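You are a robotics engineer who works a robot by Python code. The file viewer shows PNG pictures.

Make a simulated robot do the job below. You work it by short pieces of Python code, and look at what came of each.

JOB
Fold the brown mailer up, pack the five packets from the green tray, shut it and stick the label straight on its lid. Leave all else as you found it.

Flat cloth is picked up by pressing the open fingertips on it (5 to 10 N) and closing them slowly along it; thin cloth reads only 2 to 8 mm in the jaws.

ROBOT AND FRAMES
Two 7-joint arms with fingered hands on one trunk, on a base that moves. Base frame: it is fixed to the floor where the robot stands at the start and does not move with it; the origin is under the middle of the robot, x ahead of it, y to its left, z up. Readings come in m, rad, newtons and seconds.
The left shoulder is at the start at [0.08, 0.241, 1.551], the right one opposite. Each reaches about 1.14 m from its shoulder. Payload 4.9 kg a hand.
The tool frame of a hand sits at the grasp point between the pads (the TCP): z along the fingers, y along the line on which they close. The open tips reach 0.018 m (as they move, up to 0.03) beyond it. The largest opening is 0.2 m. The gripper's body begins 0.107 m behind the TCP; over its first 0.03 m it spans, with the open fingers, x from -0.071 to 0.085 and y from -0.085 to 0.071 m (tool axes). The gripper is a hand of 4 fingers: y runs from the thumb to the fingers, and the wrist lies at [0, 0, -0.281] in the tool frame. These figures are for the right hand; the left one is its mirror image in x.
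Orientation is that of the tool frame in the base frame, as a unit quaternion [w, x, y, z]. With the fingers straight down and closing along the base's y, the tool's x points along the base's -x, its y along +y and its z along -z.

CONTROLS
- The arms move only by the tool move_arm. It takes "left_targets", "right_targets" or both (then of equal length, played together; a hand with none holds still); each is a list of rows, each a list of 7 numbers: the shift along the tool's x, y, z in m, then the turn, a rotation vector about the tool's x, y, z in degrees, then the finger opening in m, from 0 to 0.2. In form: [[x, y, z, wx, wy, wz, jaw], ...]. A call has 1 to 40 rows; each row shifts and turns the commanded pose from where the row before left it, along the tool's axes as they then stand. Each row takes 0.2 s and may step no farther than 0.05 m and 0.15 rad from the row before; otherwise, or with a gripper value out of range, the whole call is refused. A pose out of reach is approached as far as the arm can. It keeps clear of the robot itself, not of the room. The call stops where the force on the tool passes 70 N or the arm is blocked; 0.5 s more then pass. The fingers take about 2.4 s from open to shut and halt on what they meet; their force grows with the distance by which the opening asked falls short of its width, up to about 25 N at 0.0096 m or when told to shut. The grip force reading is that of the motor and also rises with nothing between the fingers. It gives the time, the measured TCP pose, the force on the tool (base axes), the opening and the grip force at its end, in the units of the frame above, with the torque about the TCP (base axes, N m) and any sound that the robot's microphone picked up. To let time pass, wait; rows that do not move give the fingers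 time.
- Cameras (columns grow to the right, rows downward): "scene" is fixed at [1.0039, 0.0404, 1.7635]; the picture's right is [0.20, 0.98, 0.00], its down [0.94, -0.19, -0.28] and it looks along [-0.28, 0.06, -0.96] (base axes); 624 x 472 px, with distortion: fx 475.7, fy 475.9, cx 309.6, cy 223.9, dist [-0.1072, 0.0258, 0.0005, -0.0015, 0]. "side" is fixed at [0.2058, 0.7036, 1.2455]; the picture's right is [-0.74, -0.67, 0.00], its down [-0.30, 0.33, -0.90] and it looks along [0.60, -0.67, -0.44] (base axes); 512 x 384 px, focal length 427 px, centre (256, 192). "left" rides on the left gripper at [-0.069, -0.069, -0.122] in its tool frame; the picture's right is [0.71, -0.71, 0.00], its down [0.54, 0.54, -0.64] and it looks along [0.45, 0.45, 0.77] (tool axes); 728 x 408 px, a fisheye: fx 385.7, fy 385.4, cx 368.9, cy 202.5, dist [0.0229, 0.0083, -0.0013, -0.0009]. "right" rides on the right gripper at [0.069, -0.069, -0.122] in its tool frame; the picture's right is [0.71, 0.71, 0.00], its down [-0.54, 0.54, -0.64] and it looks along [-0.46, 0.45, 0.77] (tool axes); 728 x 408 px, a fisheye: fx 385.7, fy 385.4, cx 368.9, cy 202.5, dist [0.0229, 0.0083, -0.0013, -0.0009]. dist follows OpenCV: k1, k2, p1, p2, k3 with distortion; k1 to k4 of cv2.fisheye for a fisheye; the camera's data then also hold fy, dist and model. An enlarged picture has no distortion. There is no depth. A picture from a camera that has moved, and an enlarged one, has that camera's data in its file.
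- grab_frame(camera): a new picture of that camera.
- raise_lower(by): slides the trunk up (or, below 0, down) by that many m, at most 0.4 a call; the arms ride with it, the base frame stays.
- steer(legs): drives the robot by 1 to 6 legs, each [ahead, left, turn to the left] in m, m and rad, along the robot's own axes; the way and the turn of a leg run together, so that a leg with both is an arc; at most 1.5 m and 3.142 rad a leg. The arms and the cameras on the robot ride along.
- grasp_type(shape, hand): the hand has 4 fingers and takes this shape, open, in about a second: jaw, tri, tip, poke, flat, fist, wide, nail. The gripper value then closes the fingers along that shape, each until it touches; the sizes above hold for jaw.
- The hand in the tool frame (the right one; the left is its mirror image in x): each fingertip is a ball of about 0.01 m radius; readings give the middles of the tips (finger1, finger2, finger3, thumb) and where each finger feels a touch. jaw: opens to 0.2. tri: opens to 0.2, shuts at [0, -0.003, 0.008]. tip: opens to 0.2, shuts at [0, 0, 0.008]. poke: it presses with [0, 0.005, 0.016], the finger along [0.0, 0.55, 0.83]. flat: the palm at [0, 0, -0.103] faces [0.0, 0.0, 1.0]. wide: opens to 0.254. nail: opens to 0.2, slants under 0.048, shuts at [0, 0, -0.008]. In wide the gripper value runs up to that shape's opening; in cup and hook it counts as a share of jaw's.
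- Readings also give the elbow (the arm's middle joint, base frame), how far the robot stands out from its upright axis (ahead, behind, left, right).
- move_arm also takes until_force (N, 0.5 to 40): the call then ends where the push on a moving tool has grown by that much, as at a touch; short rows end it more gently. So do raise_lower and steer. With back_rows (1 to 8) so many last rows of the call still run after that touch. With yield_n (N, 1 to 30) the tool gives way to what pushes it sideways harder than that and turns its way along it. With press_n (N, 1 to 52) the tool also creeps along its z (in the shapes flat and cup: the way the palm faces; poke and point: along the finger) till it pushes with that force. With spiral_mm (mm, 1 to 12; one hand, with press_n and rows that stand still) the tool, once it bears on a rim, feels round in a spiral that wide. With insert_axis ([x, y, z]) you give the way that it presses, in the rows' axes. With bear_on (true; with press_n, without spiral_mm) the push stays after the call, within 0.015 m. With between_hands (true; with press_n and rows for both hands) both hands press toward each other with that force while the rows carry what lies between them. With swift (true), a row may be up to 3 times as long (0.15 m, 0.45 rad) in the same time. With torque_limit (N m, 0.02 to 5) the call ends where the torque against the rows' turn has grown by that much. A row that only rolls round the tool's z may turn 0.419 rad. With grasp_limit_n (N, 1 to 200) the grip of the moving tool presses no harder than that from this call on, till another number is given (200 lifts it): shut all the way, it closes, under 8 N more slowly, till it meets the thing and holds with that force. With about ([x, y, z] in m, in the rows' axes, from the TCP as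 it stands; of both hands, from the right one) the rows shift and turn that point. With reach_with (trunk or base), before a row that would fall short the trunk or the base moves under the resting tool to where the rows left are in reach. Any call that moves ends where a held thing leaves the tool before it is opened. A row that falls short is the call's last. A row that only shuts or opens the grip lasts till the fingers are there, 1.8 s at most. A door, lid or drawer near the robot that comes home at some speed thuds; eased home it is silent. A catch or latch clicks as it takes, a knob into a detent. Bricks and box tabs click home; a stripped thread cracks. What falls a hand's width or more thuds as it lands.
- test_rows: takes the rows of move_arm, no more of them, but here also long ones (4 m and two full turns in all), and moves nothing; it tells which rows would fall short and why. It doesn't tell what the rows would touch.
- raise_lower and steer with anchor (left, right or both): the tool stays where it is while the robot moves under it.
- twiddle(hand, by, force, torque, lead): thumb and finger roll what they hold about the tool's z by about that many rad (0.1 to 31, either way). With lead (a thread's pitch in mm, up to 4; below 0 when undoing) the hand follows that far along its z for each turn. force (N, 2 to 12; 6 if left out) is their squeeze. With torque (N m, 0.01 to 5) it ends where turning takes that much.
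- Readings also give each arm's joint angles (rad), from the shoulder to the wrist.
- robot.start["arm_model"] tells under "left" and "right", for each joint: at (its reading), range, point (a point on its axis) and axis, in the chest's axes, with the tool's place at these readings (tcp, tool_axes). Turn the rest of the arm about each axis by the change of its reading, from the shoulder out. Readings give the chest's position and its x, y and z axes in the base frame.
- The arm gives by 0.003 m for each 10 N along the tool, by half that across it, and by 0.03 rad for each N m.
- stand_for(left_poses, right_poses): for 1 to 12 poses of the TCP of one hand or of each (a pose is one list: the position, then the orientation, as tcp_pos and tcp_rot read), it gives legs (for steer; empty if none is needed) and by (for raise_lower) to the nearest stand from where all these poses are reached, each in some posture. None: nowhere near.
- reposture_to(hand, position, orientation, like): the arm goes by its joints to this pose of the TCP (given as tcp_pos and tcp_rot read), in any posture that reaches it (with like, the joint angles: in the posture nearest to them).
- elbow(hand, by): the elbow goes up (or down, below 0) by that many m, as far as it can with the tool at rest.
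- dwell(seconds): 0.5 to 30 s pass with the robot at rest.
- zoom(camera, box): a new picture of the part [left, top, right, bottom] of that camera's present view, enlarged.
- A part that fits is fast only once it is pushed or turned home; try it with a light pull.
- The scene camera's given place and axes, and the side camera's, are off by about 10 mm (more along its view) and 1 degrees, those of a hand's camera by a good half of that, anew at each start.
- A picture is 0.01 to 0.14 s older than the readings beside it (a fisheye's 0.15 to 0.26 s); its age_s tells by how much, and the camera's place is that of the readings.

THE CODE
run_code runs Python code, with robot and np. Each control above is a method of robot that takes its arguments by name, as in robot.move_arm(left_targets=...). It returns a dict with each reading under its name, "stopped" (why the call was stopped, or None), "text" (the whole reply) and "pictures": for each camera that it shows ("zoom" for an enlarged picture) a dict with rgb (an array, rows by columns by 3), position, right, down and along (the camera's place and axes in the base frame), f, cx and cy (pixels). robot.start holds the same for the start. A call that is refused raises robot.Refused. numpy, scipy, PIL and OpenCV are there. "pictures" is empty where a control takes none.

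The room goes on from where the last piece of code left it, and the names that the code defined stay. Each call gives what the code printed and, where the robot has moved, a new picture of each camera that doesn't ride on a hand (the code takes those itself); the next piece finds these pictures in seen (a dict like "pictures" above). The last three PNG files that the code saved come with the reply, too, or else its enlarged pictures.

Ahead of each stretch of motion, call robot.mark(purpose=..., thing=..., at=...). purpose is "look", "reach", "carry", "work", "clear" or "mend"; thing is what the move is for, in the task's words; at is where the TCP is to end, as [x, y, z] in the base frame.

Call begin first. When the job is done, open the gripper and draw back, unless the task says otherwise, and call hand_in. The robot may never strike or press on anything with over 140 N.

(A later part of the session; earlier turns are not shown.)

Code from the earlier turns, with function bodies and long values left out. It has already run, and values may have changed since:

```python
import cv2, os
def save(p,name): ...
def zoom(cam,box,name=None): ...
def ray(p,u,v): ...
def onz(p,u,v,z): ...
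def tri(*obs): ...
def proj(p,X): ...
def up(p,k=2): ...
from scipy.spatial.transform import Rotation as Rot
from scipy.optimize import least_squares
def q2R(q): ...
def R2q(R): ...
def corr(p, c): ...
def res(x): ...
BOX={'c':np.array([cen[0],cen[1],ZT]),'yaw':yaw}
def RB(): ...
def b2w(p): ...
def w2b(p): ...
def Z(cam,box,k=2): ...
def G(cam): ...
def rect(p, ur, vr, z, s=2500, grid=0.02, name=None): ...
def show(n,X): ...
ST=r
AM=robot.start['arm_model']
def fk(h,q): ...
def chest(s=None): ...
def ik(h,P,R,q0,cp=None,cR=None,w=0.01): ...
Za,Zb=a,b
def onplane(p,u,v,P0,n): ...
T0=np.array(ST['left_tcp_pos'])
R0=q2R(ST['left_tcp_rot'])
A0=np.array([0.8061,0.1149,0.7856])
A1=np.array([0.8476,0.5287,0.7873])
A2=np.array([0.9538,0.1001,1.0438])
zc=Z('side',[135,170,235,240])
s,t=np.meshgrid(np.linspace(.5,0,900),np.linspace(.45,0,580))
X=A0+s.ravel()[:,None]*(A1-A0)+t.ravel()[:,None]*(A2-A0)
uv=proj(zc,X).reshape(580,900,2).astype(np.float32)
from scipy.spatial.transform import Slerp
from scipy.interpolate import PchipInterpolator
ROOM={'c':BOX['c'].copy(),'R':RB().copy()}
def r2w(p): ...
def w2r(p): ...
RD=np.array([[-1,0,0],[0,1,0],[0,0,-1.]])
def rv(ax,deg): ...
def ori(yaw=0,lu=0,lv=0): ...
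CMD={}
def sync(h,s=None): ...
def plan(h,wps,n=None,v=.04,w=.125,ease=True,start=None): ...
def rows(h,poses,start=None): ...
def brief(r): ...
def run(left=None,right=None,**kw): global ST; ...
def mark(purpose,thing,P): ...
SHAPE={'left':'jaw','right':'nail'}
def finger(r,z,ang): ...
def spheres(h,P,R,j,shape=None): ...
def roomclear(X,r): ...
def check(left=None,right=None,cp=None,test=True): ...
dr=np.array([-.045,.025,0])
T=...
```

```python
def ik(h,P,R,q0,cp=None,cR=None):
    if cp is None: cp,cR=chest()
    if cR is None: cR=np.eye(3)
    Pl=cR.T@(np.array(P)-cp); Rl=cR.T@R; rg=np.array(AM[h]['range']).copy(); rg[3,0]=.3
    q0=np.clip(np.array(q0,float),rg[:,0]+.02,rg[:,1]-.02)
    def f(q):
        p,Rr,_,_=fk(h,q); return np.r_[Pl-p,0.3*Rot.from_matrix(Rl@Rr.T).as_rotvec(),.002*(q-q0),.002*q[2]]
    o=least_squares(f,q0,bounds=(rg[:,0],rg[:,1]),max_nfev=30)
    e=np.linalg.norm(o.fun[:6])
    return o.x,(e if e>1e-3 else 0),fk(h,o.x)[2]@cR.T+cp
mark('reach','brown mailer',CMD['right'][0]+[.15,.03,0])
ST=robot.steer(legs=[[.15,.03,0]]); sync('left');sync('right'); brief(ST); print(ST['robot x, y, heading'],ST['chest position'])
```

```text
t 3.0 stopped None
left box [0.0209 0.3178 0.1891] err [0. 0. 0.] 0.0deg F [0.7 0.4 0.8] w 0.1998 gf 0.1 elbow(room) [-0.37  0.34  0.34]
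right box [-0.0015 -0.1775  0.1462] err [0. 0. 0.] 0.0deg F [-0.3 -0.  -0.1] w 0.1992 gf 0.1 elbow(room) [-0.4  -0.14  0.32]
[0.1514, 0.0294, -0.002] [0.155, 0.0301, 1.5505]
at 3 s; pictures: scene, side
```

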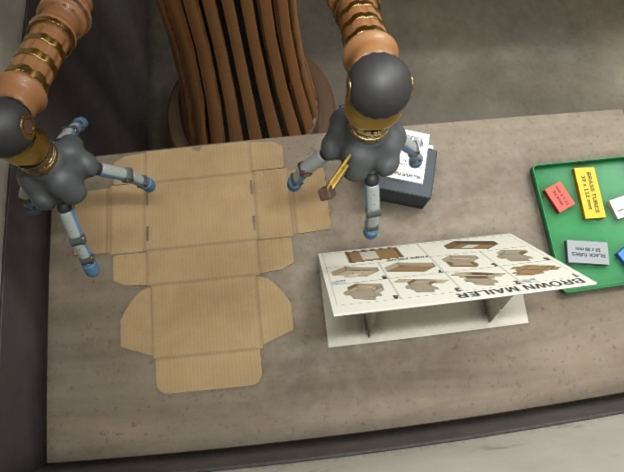

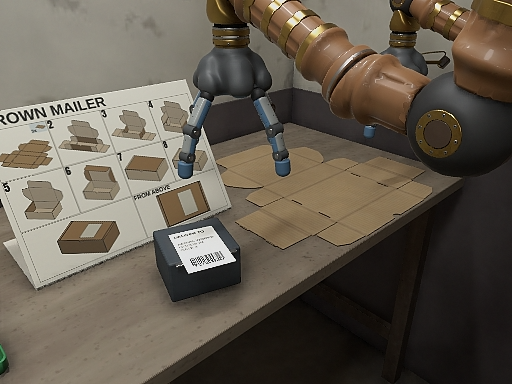

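```python
RH=ori(-45,-35,20)
pl=plan('left',[(b2w([-.02,.06,.17]),RH,.012)],n=15)
pr=plan('right',[(b2w([.08,-.09,.165]),ori(-35,0,0),.13),(b2w([.2,-.01,.185]),ori(-90,3,0),.046)],n=15)
check(pl,pr)
```

```text
rows 16 {'hands': (0.027, 9)}
  q end {'left': array([-0.66, -0.24, -0.02,  2.05, -0.05, -1.11,  1.37]), 'right': array([-0.12,  0.47,  0.02,  1.39, -0.  , -1.91,  0.19])}
  test: every row is in reach
left fingertips at the last pose, as now bent (base frame): [[0.699, -0.126, 1.013], [0.729, 0.019, 0.964], [0.6, 0.015, 0.876], [0.57, -0.129, 0.926]]
right fingertips at the last pose, as now bent (base frame): [[0.872, 0.0, 0.979], [0.965, -0.155, 0.952], [0.844, -0.289, 0.979], [0.748, -0.133, 0.963]]
at 3 s; pictures: scene, side
```

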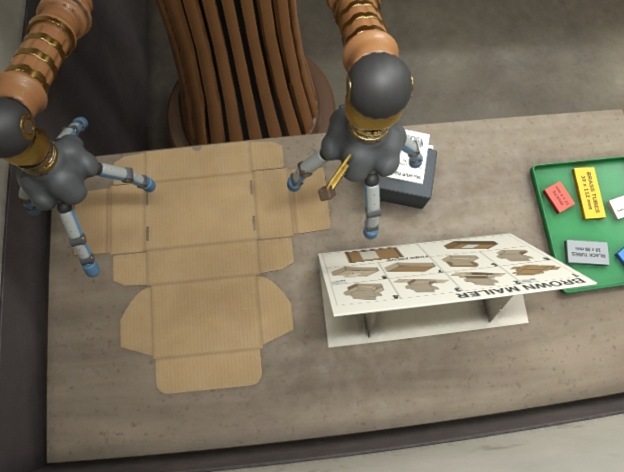

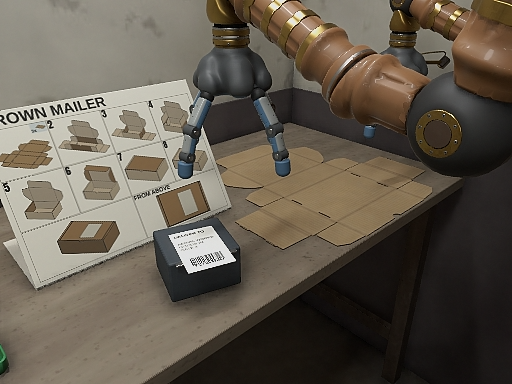

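```python
pl=plan('left',[(b2w([-.025,.2,.18]),ori(-22,-18,10),.07),(b2w([-.02,.06,.17]),RH,.012)],n=16)
check(pl,pr,test=False)
mark('reach','brown mailer',b2w([-.02,.06,.05]))
run(pl,pr)
ST=robot.raise_lower(by=-.12); sync('left');sync('right'); brief(ST)
print(ST['right_fingertips'],ST['left_fingertips'],ST['chest position'])
save(up(G('right')),'a.png'); save(up(G('left')),'b.png')
```

```text
rows 16 {'hands': (0.052, 15)}
  q end {'left': array([-0.64, -0.24, -0.04,  2.05, -0.05, -1.11,  1.36]), 'right': array([-0.12,  0.47,  0.02,  1.39, -0.  , -1.91,  0.19])}
t 7.3 stopped None
left box [-0.0207  0.061   0.1724] err [-0.0006  0.0011  0.0024] 0.2deg F [ 0.9 -0.6 -0.1] w 0.0122 gf 0.0 elbow(room) [-0.54  0.35  0.33]
right box [ 0.1986 -0.01    0.1849] err [-0.0014  0.0002 -0.0001] 0.3deg F [-0.9 -0.9 -0.4] w 0.0471 gf 0.0 elbow(room) [-0.19 -0.08  0.39]
  > left joints allow a turn about the tool's z of: [4.538, -1.745]
  > right joints allow a turn about the tool's z of: [3.142, -3.84]
t 9.3 stopped None
left box [-0.0213  0.0623  0.0513] err [0. 0. 0.] 0.0deg F [ 1.1 -0.4  0.4] w 0.0122 gf 0.0 elbow(room) [-0.54  0.35  0.21]
right box [ 0.1993 -0.0101  0.0667] err [0. 0. 0.] 0.0deg F [ 0.1 -0.5 -0.9] w 0.0472 gf 0.0 elbow(room) [-0.19 -0.08  0.27]
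[[0.1446, 0.0002, -0.0118], [0.0006, 0.0328, -0.0084], [-0.1455, 0.0, -0.0138], [-0.0003, -0.0333, -0.0062]] [[-0.0151, 0.0003, 0.0088], [-0.0002, 0.0159, 0.0082], [0.0151, 0.0007, 0.008], [0.0006, -0.016, 0.0084]] [0.1538, 0.0293, 1.4316]
at 9 s; pictures: scene, side, a.png, b.png
```

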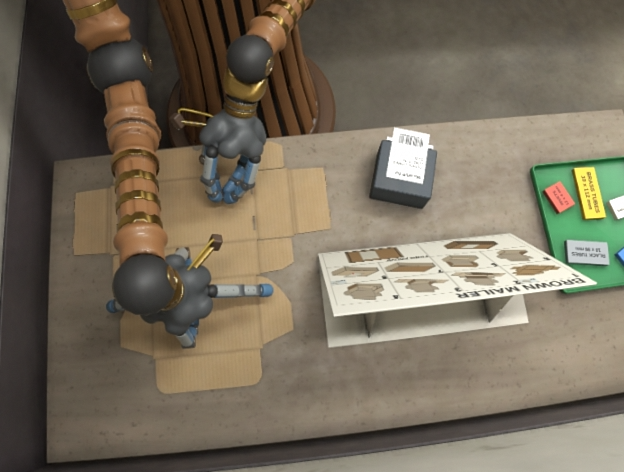

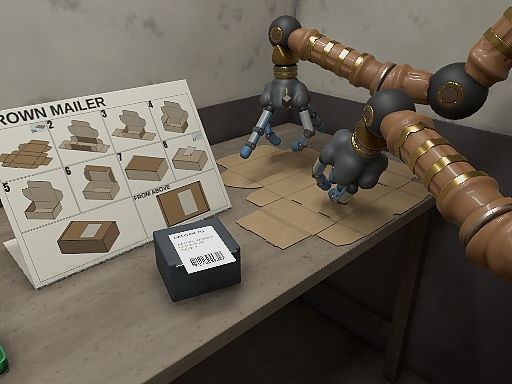

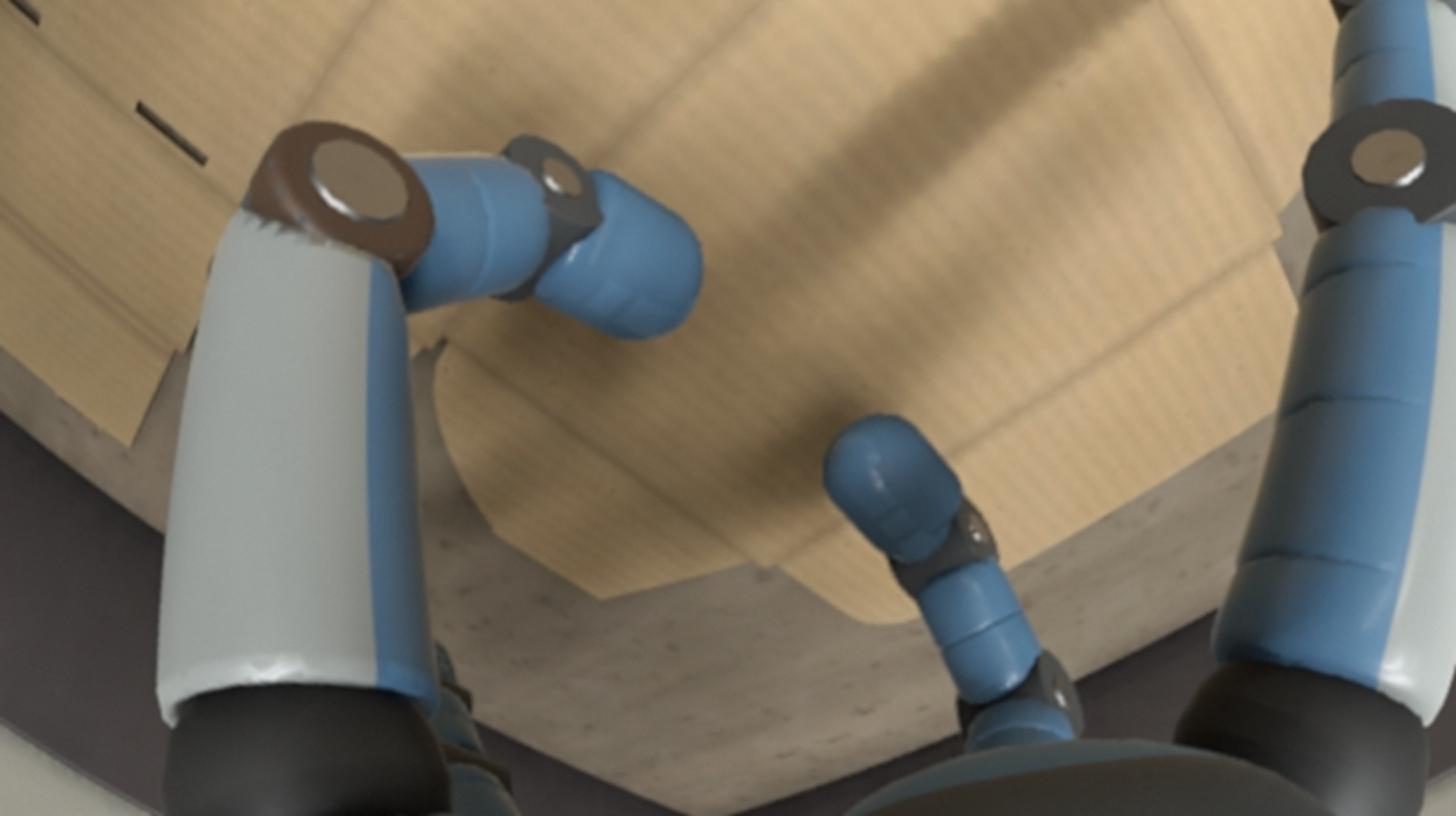

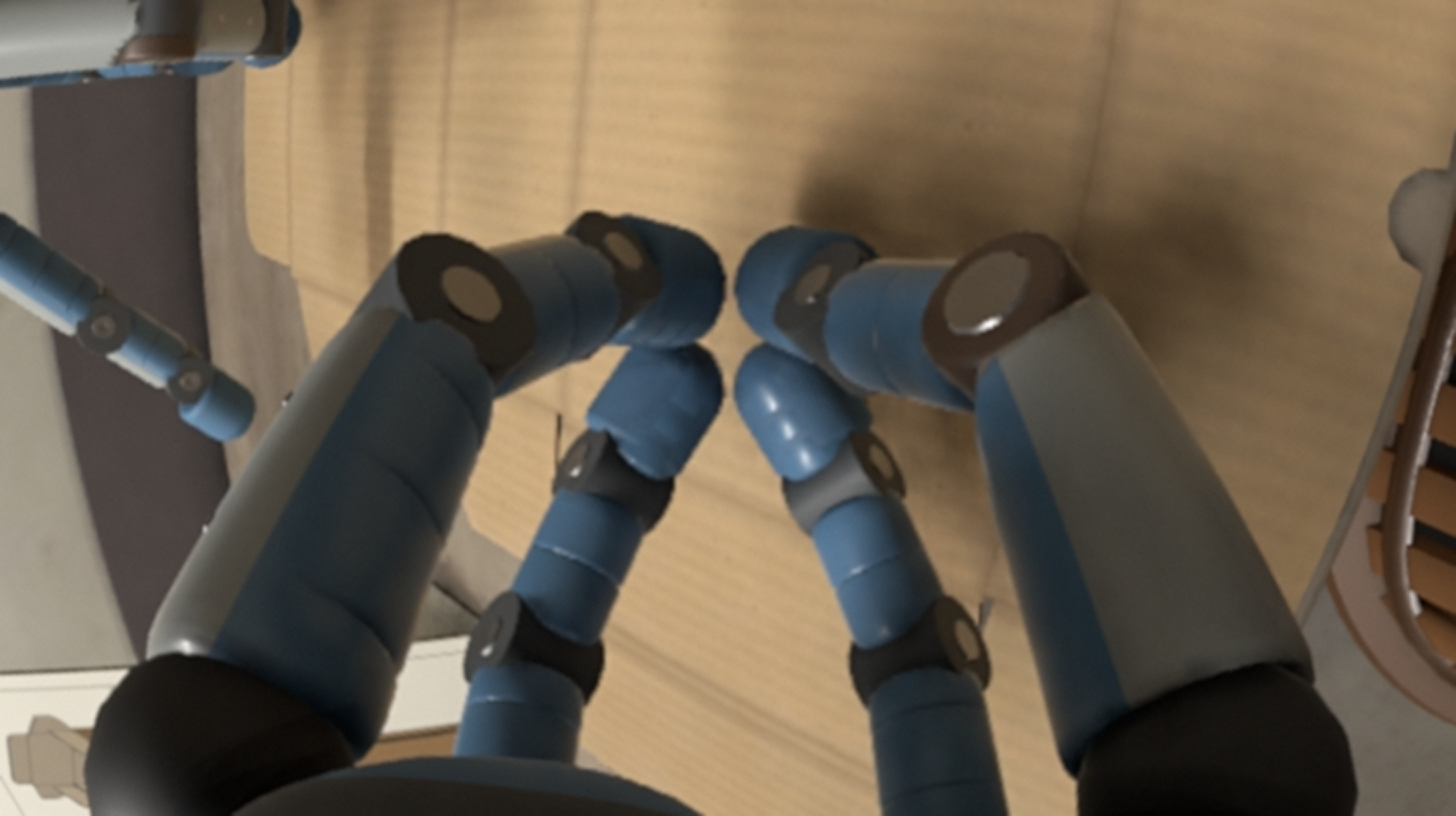

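```python
save(Z('side',[235,100,330,170]),'a.png'); save(Z('right',[250,60,510,310],1),'b.png')
def line(h,d,n,R=None,j=None):
    P,R0,j0=CMD[h]; R=R0 if R is None else R; j=j0 if j is None else j; sl=Slerp([0,1],Rot.from_matrix([R0,R]))
    return [(P+RB()@np.array(d,float)*i/n,sl(i/n).as_matrix(),j0+(j-j0)*i/n) for i in range(1,n+1)]
mark('reach','brown mailer',b2w([-.021,.062,.026]))
run(left=line('left',[0,0,-.036],9),until_force=8)
print(ST['left_fingertips'])
```

```text
t 11.7 stopped stopped in row 9 (left hand): the force on the tool changed by as much as was asked; the commanded pose now lies on the row's line, as far along as the tool got
left box [-0.0208  0.0634  0.0276] err [0. 0. 0.] 0.0deg F [ 0.4 -0.4  3.7] w 0.0117 gf 0.0 elbow(room) [-0.54  0.35  0.21]
right box [ 0.1994 -0.0104  0.0659] err [ 0.     -0.0003 -0.0008] 0.2deg F [-0.4  0.2  0.6] w 0.0472 gf 0.1 elbow(room) [-0.19 -0.08  0.27]
  > left_touch: [-, -, [0.0199, -0.006, 0.0128], -]
  > left joints allow a turn about the tool's z of: [4.887, -1.92]
  > stopped in row 9 (left hand): the force on the tool changed by as much as was asked; the commanded pose now lies on the row's line, as far along as the tool got
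[[-0.0151, 0.0003, 0.0088], [-0.0002, 0.0159, 0.0082], [0.0131, 0.0004, 0.007], [0.0006, -0.016, 0.0084]]
at 12 s; pictures: scene, side, a.png, b.png
```

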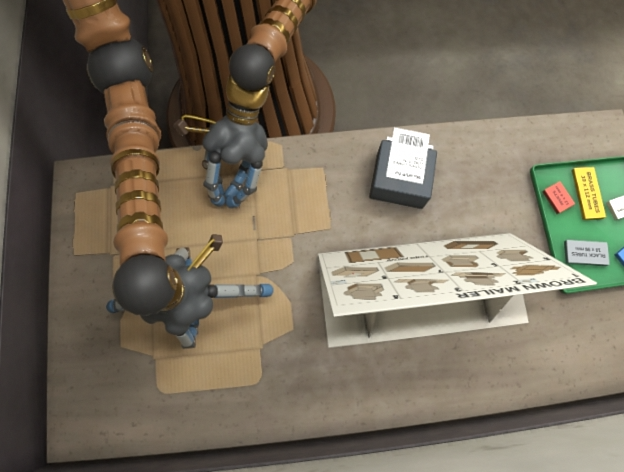

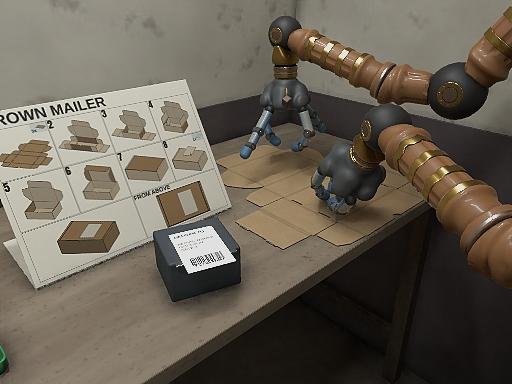

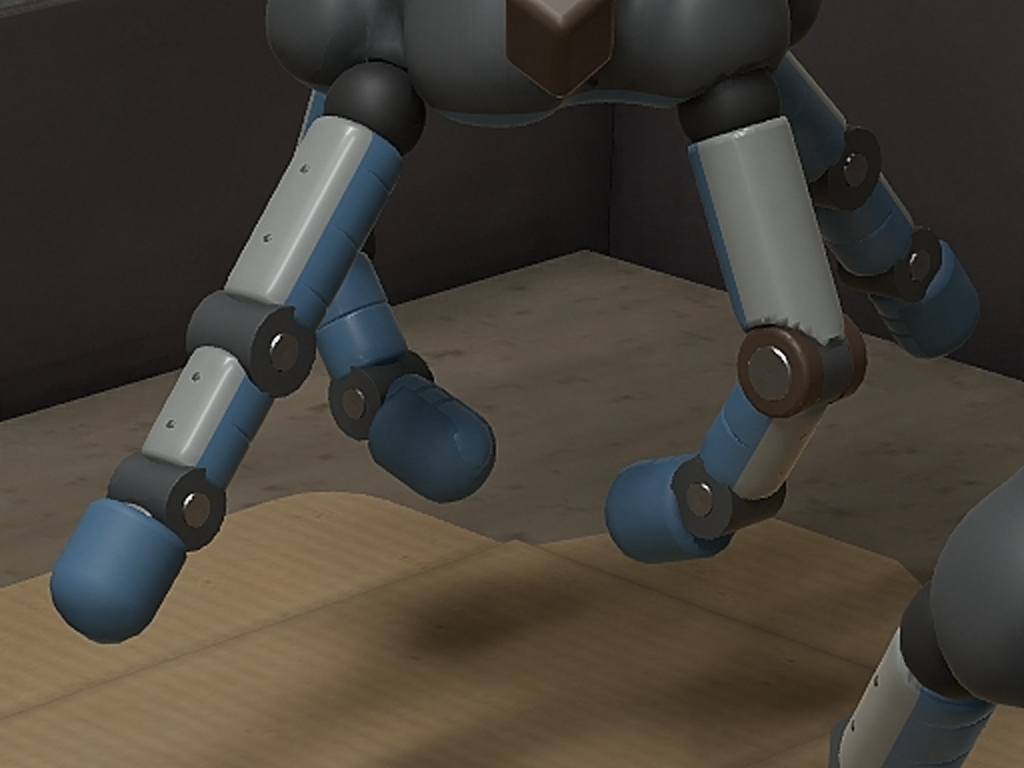

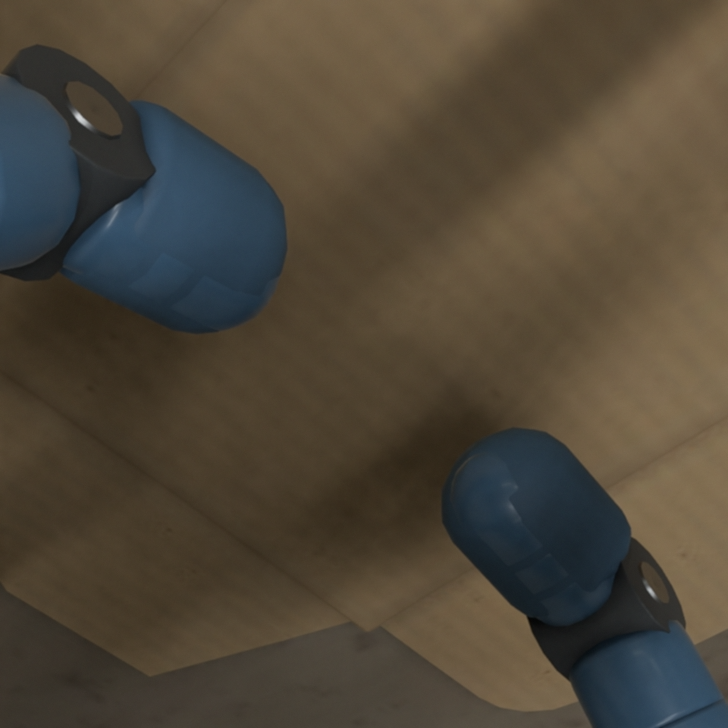

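```python
def tips(h,s=None):
    s=s or ST; return w2b(np.array(s[h+'_tcp_pos'])+np.array(s[h+'_fingertips'])@q2R(s[h+'_tcp_rot']).T)
def touches(h,s=None):
    s=s or ST; t=s.get(h+'_touch')
    if not t: return None
    return [None if (a is None or isinstance(a,str)) else np.round(w2b(np.array(s[h+'_tcp_pos'])+q2R(s[h+'_tcp_rot'])@np.array(a)),4).tolist() for a in t]
print(ST.get('left_touch'),touches('left'))
P0,R0,j0=CMD['left']; dn=P0+[0,0,-.005]
pl=[(P0+[0,0,-.003],R0,j0),(dn,R0,j0)]+plan('left',[(dn+RB()@[-.045,.025,0],R0,j0)],n=7,start=(dn,R0,j0))
pr=plan('right',[(r2w([.27,.012,.06]),ori(-90,6,0),.046),(r2w([.311,.025,.035]),ori(-90,8,0),.046)],n=9)
check(pl,pr)
mark('work','brown mailer',pl[-1][0])
run(pl,pr); print(touches('left'),tips('right'))
p=Z('scene',[40,110,360,410]); rect(p,(-.22,.40),(-.32,.34),.003,s=2000,name='a.png')
save(up(G('right')),'b.png')
```

```text
[None, None, [0.0199, -0.006, 0.0128], None] [None, None, [-0.0277, 0.0666, 0.0044], None]
rows 9 {('left', 'table'): (-0.005, 1), ('right', 'table'): (0.027, 8), 'hands': (0.076, 0)}
  q end {'left': array([-0.66, -0.37, -0.02,  2.08, -0.05, -1.01,  1.37]), 'right': array([-0.11,  0.95,  0.  ,  0.46,  0.03, -1.54,  0.21])}
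  test: every row is in reach
left fingertips at the last pose, as now bent (base frame): [[0.614, -0.035, 0.803], [0.619, -0.014, 0.796], [0.601, -0.016, 0.786], [0.596, -0.036, 0.791]]
right fingertips at the last pose, as now bent (base frame): [[0.988, 0.024, 0.826], [1.005, -0.123, 0.818], [0.959, -0.265, 0.828], [0.94, -0.117, 0.826]]
t 14.7 stopped None
left box [-0.0632  0.086   0.0267] err [ 0.0024 -0.0026  0.0041] 0.7deg F [ 4.5 -2.3 14.8] w 0.0117 gf 0.0 elbow(room) [-0.59  0.37  0.22]
right box [0.3105 0.0248 0.0335] err [-0.0005 -0.0001 -0.0015] 0.3deg F [ 0.2  0.8 -0.2] w 0.0472 gf 0.1 elbow(room) [-0.05 -0.05  0.41]
  > left_touch: [-, -, [0.0201, -0.0047, 0.0128], -]
  > left joints allow a turn about the tool's z of: [5.061, -1.396]
  > right joints allow a turn about the tool's z of: [2.967, -3.316]
[None, None, [-0.069, 0.0902, 0.0035], None] [[ 0.3129  0.1694  0.0452]
 [ 0.3442  0.0253  0.0373]
 [ 0.3118 -0.1207  0.0472]
 [ 0.2784  0.0246  0.0442]]
at 15 s; pictures: scene, side, a.png, b.png
```

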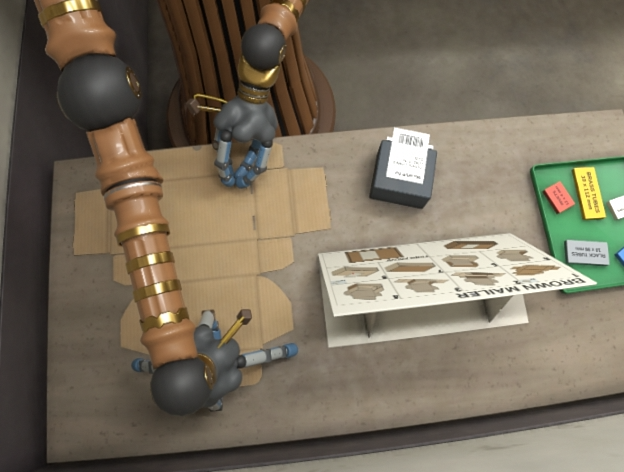

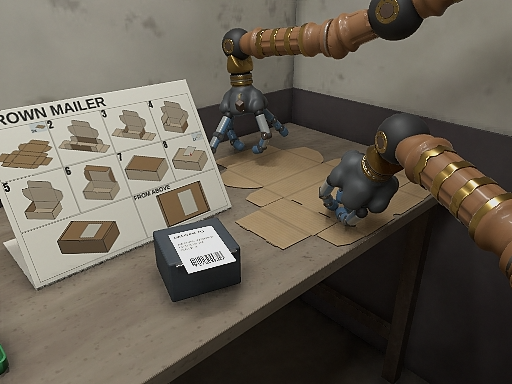

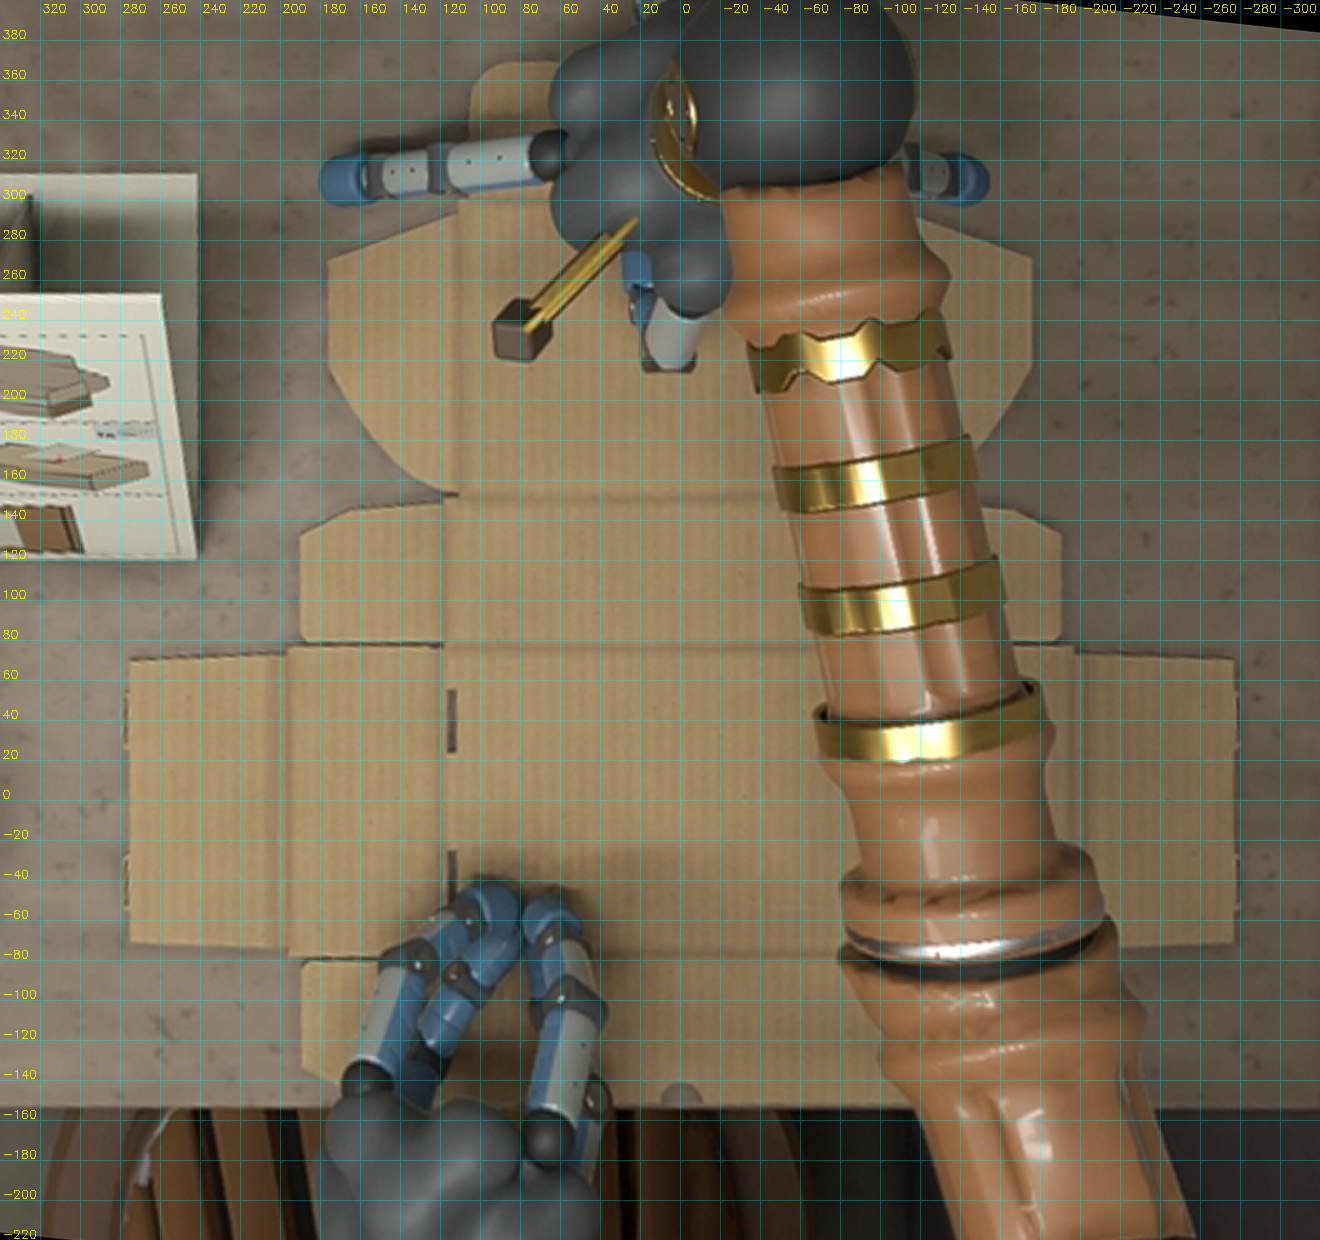

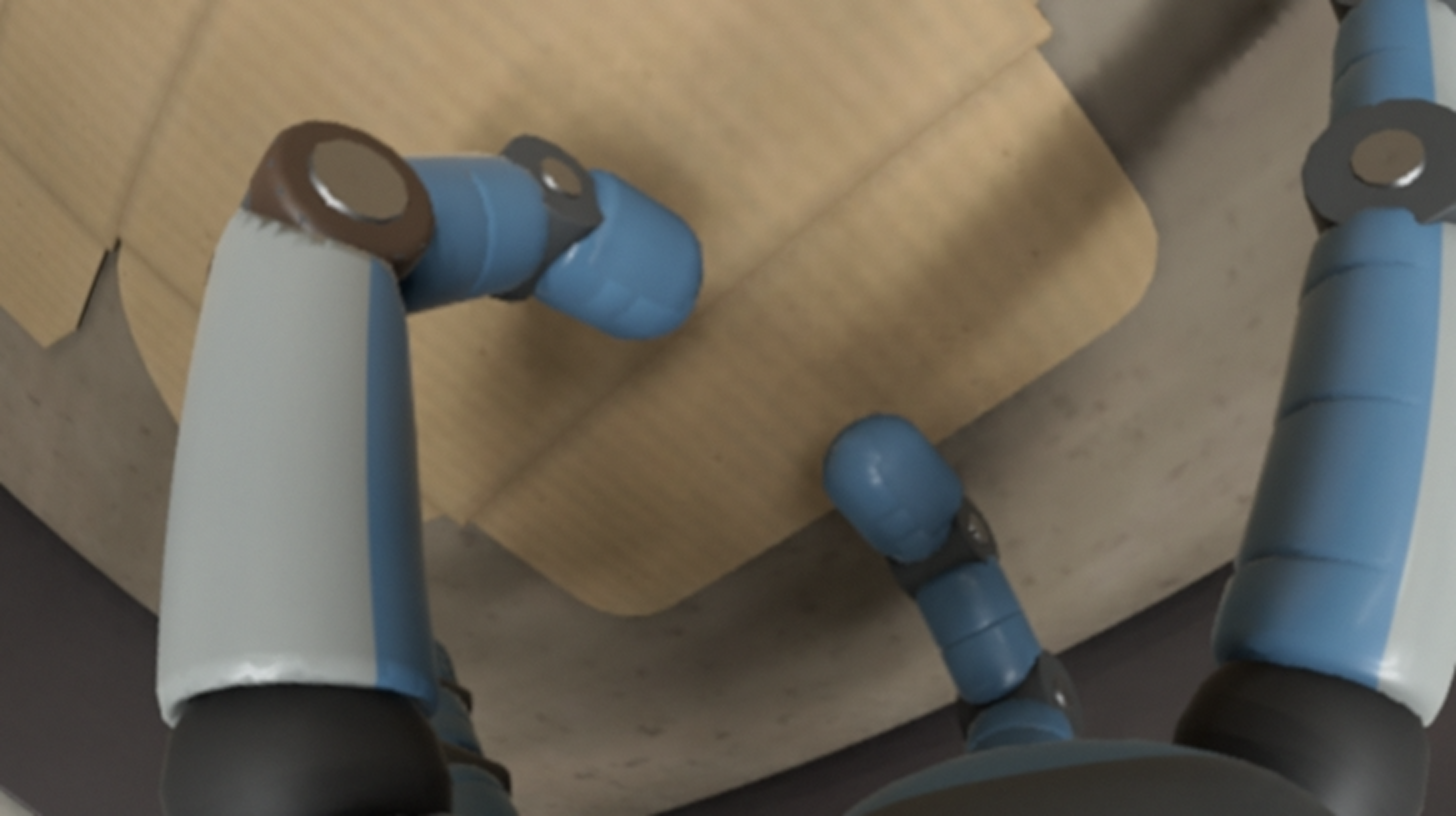

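```python
mark('mend','brown mailer',b2w([-.016,.07,.036]))
P0,R0,j0=CMD['left']
run(left=[(P0+[0,0,.007],R0,j0),(P0+RB()@[0.002,-.006,.014],R0,j0)])
ST=robot.steer(legs=[[.045,-.015,0]]); sync('left');sync('right'); brief(ST); print(ST['robot x, y, heading'],tips('right'),tips('left'))
zr=Z('right',[300,120,600,380],1); 
def draw(p,lines,col=(255,0,0),name=None,im=None):
    im=p['rgb'].copy() if im is None else im
    for ln in lines:
        ln=np.array(ln,float); X=np.vstack([np.linspace(ln[i],ln[i+1],12) for i in range(len(ln)-1)]); Xw=b2w(X)
        ok=(Xw-p['position'])@p['along']>.01
        uv=proj(p,Xw)
        for i in range(len(uv)-1):
            if ok[i] and ok[i+1] and np.abs(uv[i:i+2]).max()<1e4: cv2.line(im,tuple(np.round(uv[i]).astype(int)),tuple(np.round(uv[i+1]).astype(int)),col,1,cv2.LINE_AA)
    if name: save(im,name)
    return im
draw(zr,[[[.301,-.105,.003],[.37,-.105,.003],[.37,.105,.003],[.301,.105,.003],[.301,-.105,.003]]],name='a.png')
```

```text
t 15.6 stopped None
left box [-0.0619  0.0806  0.0386] err [ 0.0017 -0.002   0.002 ] 0.5deg F [ 2.9  0.4 10. ] w 0.0119 gf 0.1 elbow(room) [-0.59  0.37  0.22]
right box [0.3105 0.0266 0.0342] err [-0.0003  0.0017 -0.0008] 0.3deg F [ 0.9 -0.1 -0.5] w 0.0472 gf 0.0 elbow(room) [-0.05 -0.05  0.41]
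  > left_touch: [-, -, [0.0342, -0.0057, 0.0166], -]
  > left joints allow a turn about the tool's z of: [5.061, -1.396]
t 17.2 stopped None
left box [-0.0171  0.0691  0.0342] err [0. 0. 0.] 0.0deg F [ 0.3 -0.2 -0.8] w 0.0118 gf 0.0 elbow(room) [-0.54  0.35  0.22]
right box [0.3582 0.0157 0.0332] err [0. 0. 0.] 0.0deg F [ 0.3 -0.1 -0.3] w 0.0472 gf 0.1 elbow(room) [-0.   -0.06  0.41]
[0.1944, 0.0146, -0.001] [[ 0.3602  0.1603  0.0444]
 [ 0.3918  0.0163  0.0368]
 [ 0.36   -0.1298  0.0473]
 [ 0.3261  0.0155  0.0441]] [[-0.0042  0.0576  0.037 ]
 [-0.002   0.0782  0.0308]
 [-0.0208  0.0784  0.0151]
 [-0.023   0.0549  0.0247]]
at 17 s; pictures: scene, side, a.png
```

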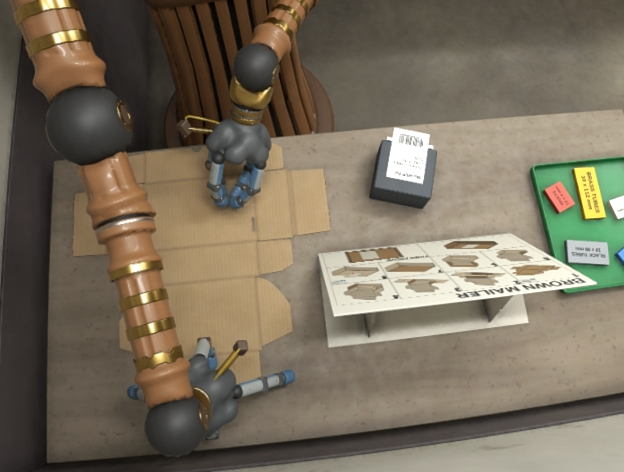

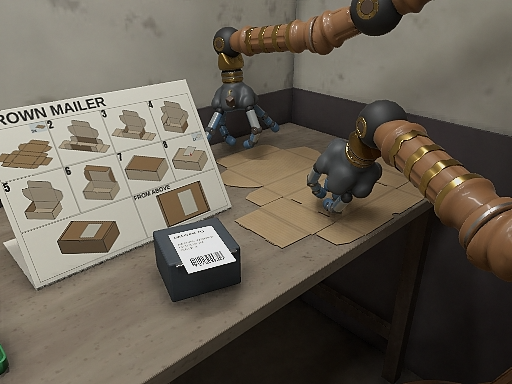

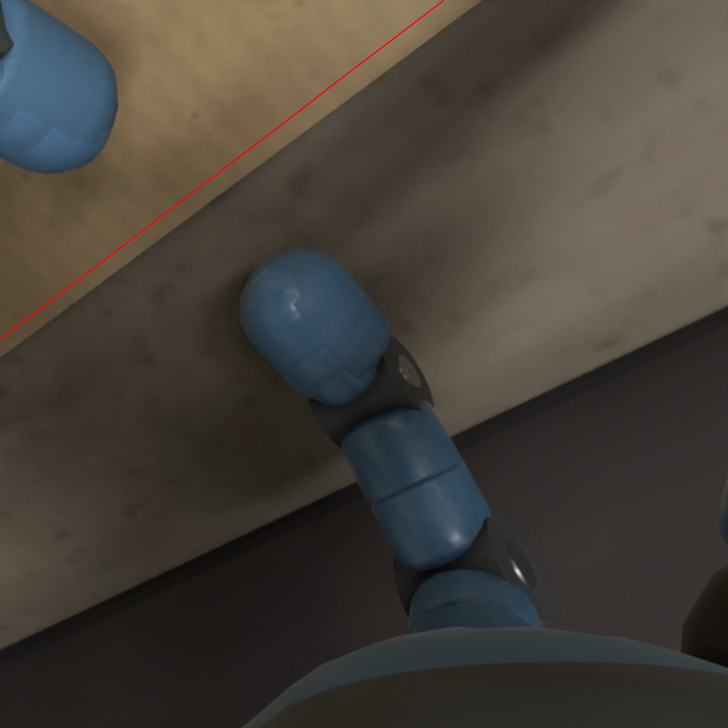

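```python
print(ST['text'])
p=Z('scene',[40,110,360,410]); rect(p,(-.22,.40),(-.32,.34),.003,s=2000,name='a.png')
save(up(G('left')),'b.png'); save(Z('side',[290,150,400,240]),'c.png')
```

```text
t: 17.2
left_tcp_pos: [0.6502, -0.0442, 0.8142]
left_tcp_rot: [0.341, 0.4, 0.849, -0.061]
left_contact_force: [0.3, -0.2, -0.8]
left_torque: [-0.01, 0.01, 0.0]
left_grip_width: 0.0118
left_gripper_force: 0.0
left_shape: jaw
left_fingertips: [[-0.0151, 0.0003, 0.0088], [-0.0002, 0.0159, 0.0082], [0.0193, 0.0012, 0.0094], [0.0006, -0.016, 0.0084]]
left_joint angles: [-0.377, -0.372, -0.237, 2.105, -0.063, -1.033, 1.269]
left_elbow: [0.1551, 0.2905, 0.9984]
right_tcp_pos: [1.0183, -0.1346, 0.8132]
right_tcp_rot: [-0.052, 0.74, 0.669, -0.049]
right_contact_force: [0.3, -0.1, -0.3]
right_torque: [0.03, -0.02, 0.0]
right_grip_width: 0.0472
right_gripper_force: 0.1
right_shape: nail
right_fingertips: [[0.1446, 0.0002, -0.0118], [0.0006, 0.0328, -0.0084], [-0.1455, 0.0, -0.0138], [-0.0003, -0.0333, -0.0062]]
right_joint angles: [-0.143, 0.918, 0.112, 0.522, -0.065, -1.573, 0.187]
right_elbow: [0.6527, -0.1752, 1.1915]
trunk travel left (down, up): [-0.448, 0.392]
robot x, y, heading: [0.1944, 0.0146, -0.001]
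stands out: [0.927, 0.3, 0.359, 0.33]
chest position: [0.1999, 0.014, 1.4305]
chest axes: [[1.0, 0.0004, -0.0043], [-0.0004, 1.0, 0.0003], [0.0043, -0.0003, 1.0]]
at 17 s; pictures: a.png, b.png, c.png
```

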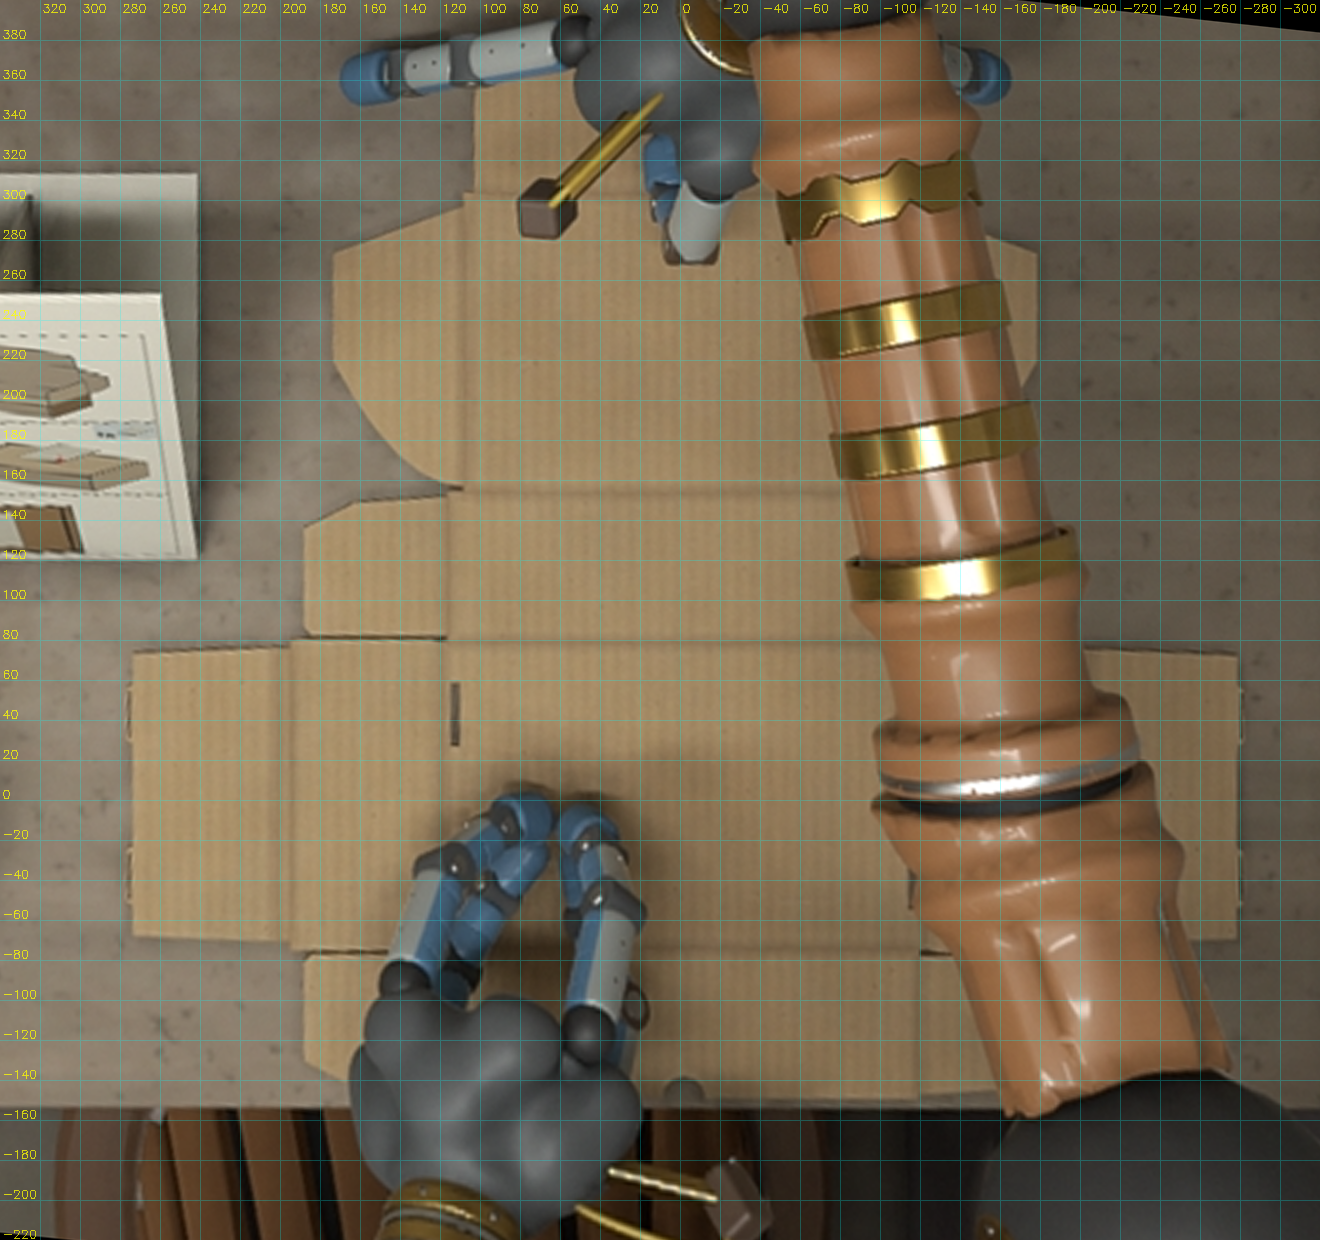

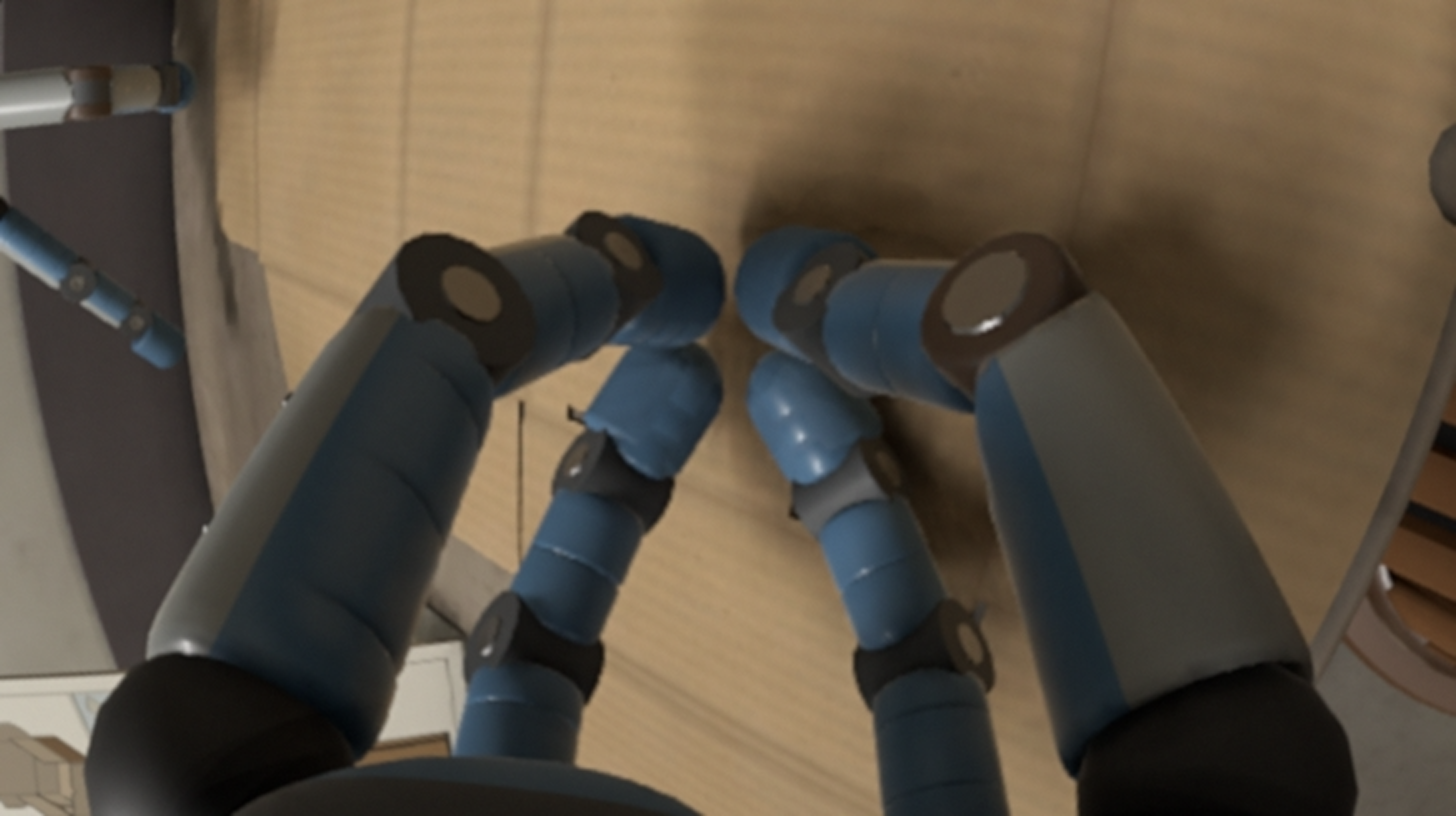

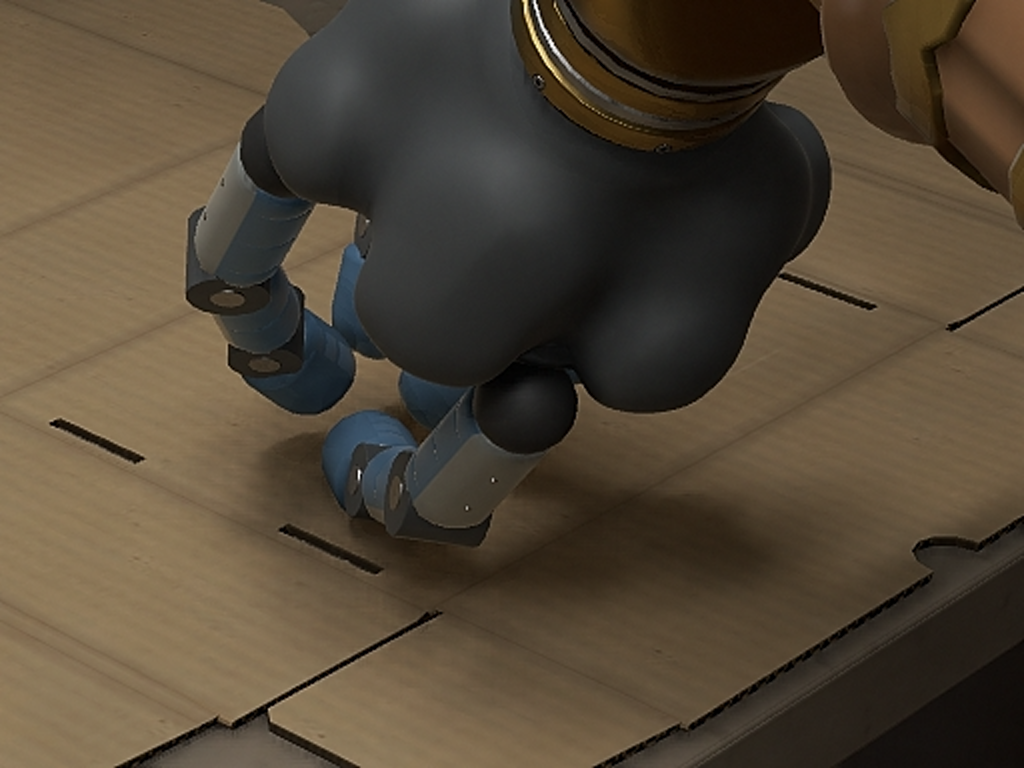

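```python
BOX['c']=r2w([.0028,-.0012,0])
RK=ori(-90,8,0)
pl=plan('left',[(b2w([-.02,.068,.0255]),RH,.012)],n=4)
pr=plan('right',[(b2w([.358,.003,.016]),RK,.046)],n=4)
mark('reach','brown mailer',b2w([.358,.003,.006]))
run(pl,pr)
run(right=line('right',[0,0,-.018],9),until_force=2.5)
print(touches('left'),touches('right'),tips('right'),ST['right_fingertips'])
```

```text
t 18.5 stopped None
left box [-0.0202  0.0684  0.0262] err [-0.0002  0.0004  0.0007] 0.2deg F [-0.9  1.7  3.8] w 0.0116 gf 0.0 elbow(room) [-0.54  0.35  0.22]
right box [0.357  0.0033 0.0162] err [-0.0009  0.0004  0.0002] 0.3deg F [-0.3  0.3  0.4] w 0.0472 gf 0.1 elbow(room) [ 0.01 -0.07  0.43]
  > left_touch: [-, -, [0.0201, -0.0047, 0.0133], -]
  > left joints allow a turn about the tool's z of: [5.061, -1.396]
  > right joints allow a turn about the tool's z of: [2.793, -3.142]
t 20.6 stopped stopped in row 7 (right hand): the force on the tool changed by as much as was asked; the commanded pose now lies on the row's line, as far along as the tool got
left box [-0.0195  0.0683  0.0286] err [0.0005 0.0002 0.0031] 0.4deg F [ 1.2 -0.2  4.6] w 0.0116 gf 0.0 elbow(room) [-0.54  0.35  0.22]
right box [0.3588 0.0045 0.0072] err [0. 0. 0.] 0.0deg F [-0.6  1.4  1.4] w 0.0478 gf 0.0 elbow(room) [ 0.03 -0.07  0.45]
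  > left_touch: [-, -, [0.0227, -0.0073, 0.0144], -]
  > right_touch: [-, [-0.0005, 0.0343, 0.001], -, -]
  > right joints allow a turn about the tool's z of: [2.793, -3.142]
  > stopped in row 7 (right hand): the force on the tool changed by as much as was asked; the commanded pose now lies on the row's line, as far along as the tool got
[None, None, [-0.0276, 0.0715, 0.0022], None] [None, [0.3926, 0.0039, 0.0015], None, None] [[ 0.3608  0.1491  0.0183]
 [ 0.3912  0.0034  0.0111]
 [ 0.3606 -0.141   0.0215]
 [ 0.3267  0.0042  0.0179]] [[0.1446, 0.0002, -0.0118], [-0.001, 0.0315, -0.0083], [-0.1455, 0.0, -0.0138], [-0.0003, -0.0333, -0.0062]]
at 21 s; pictures: scene, side
```

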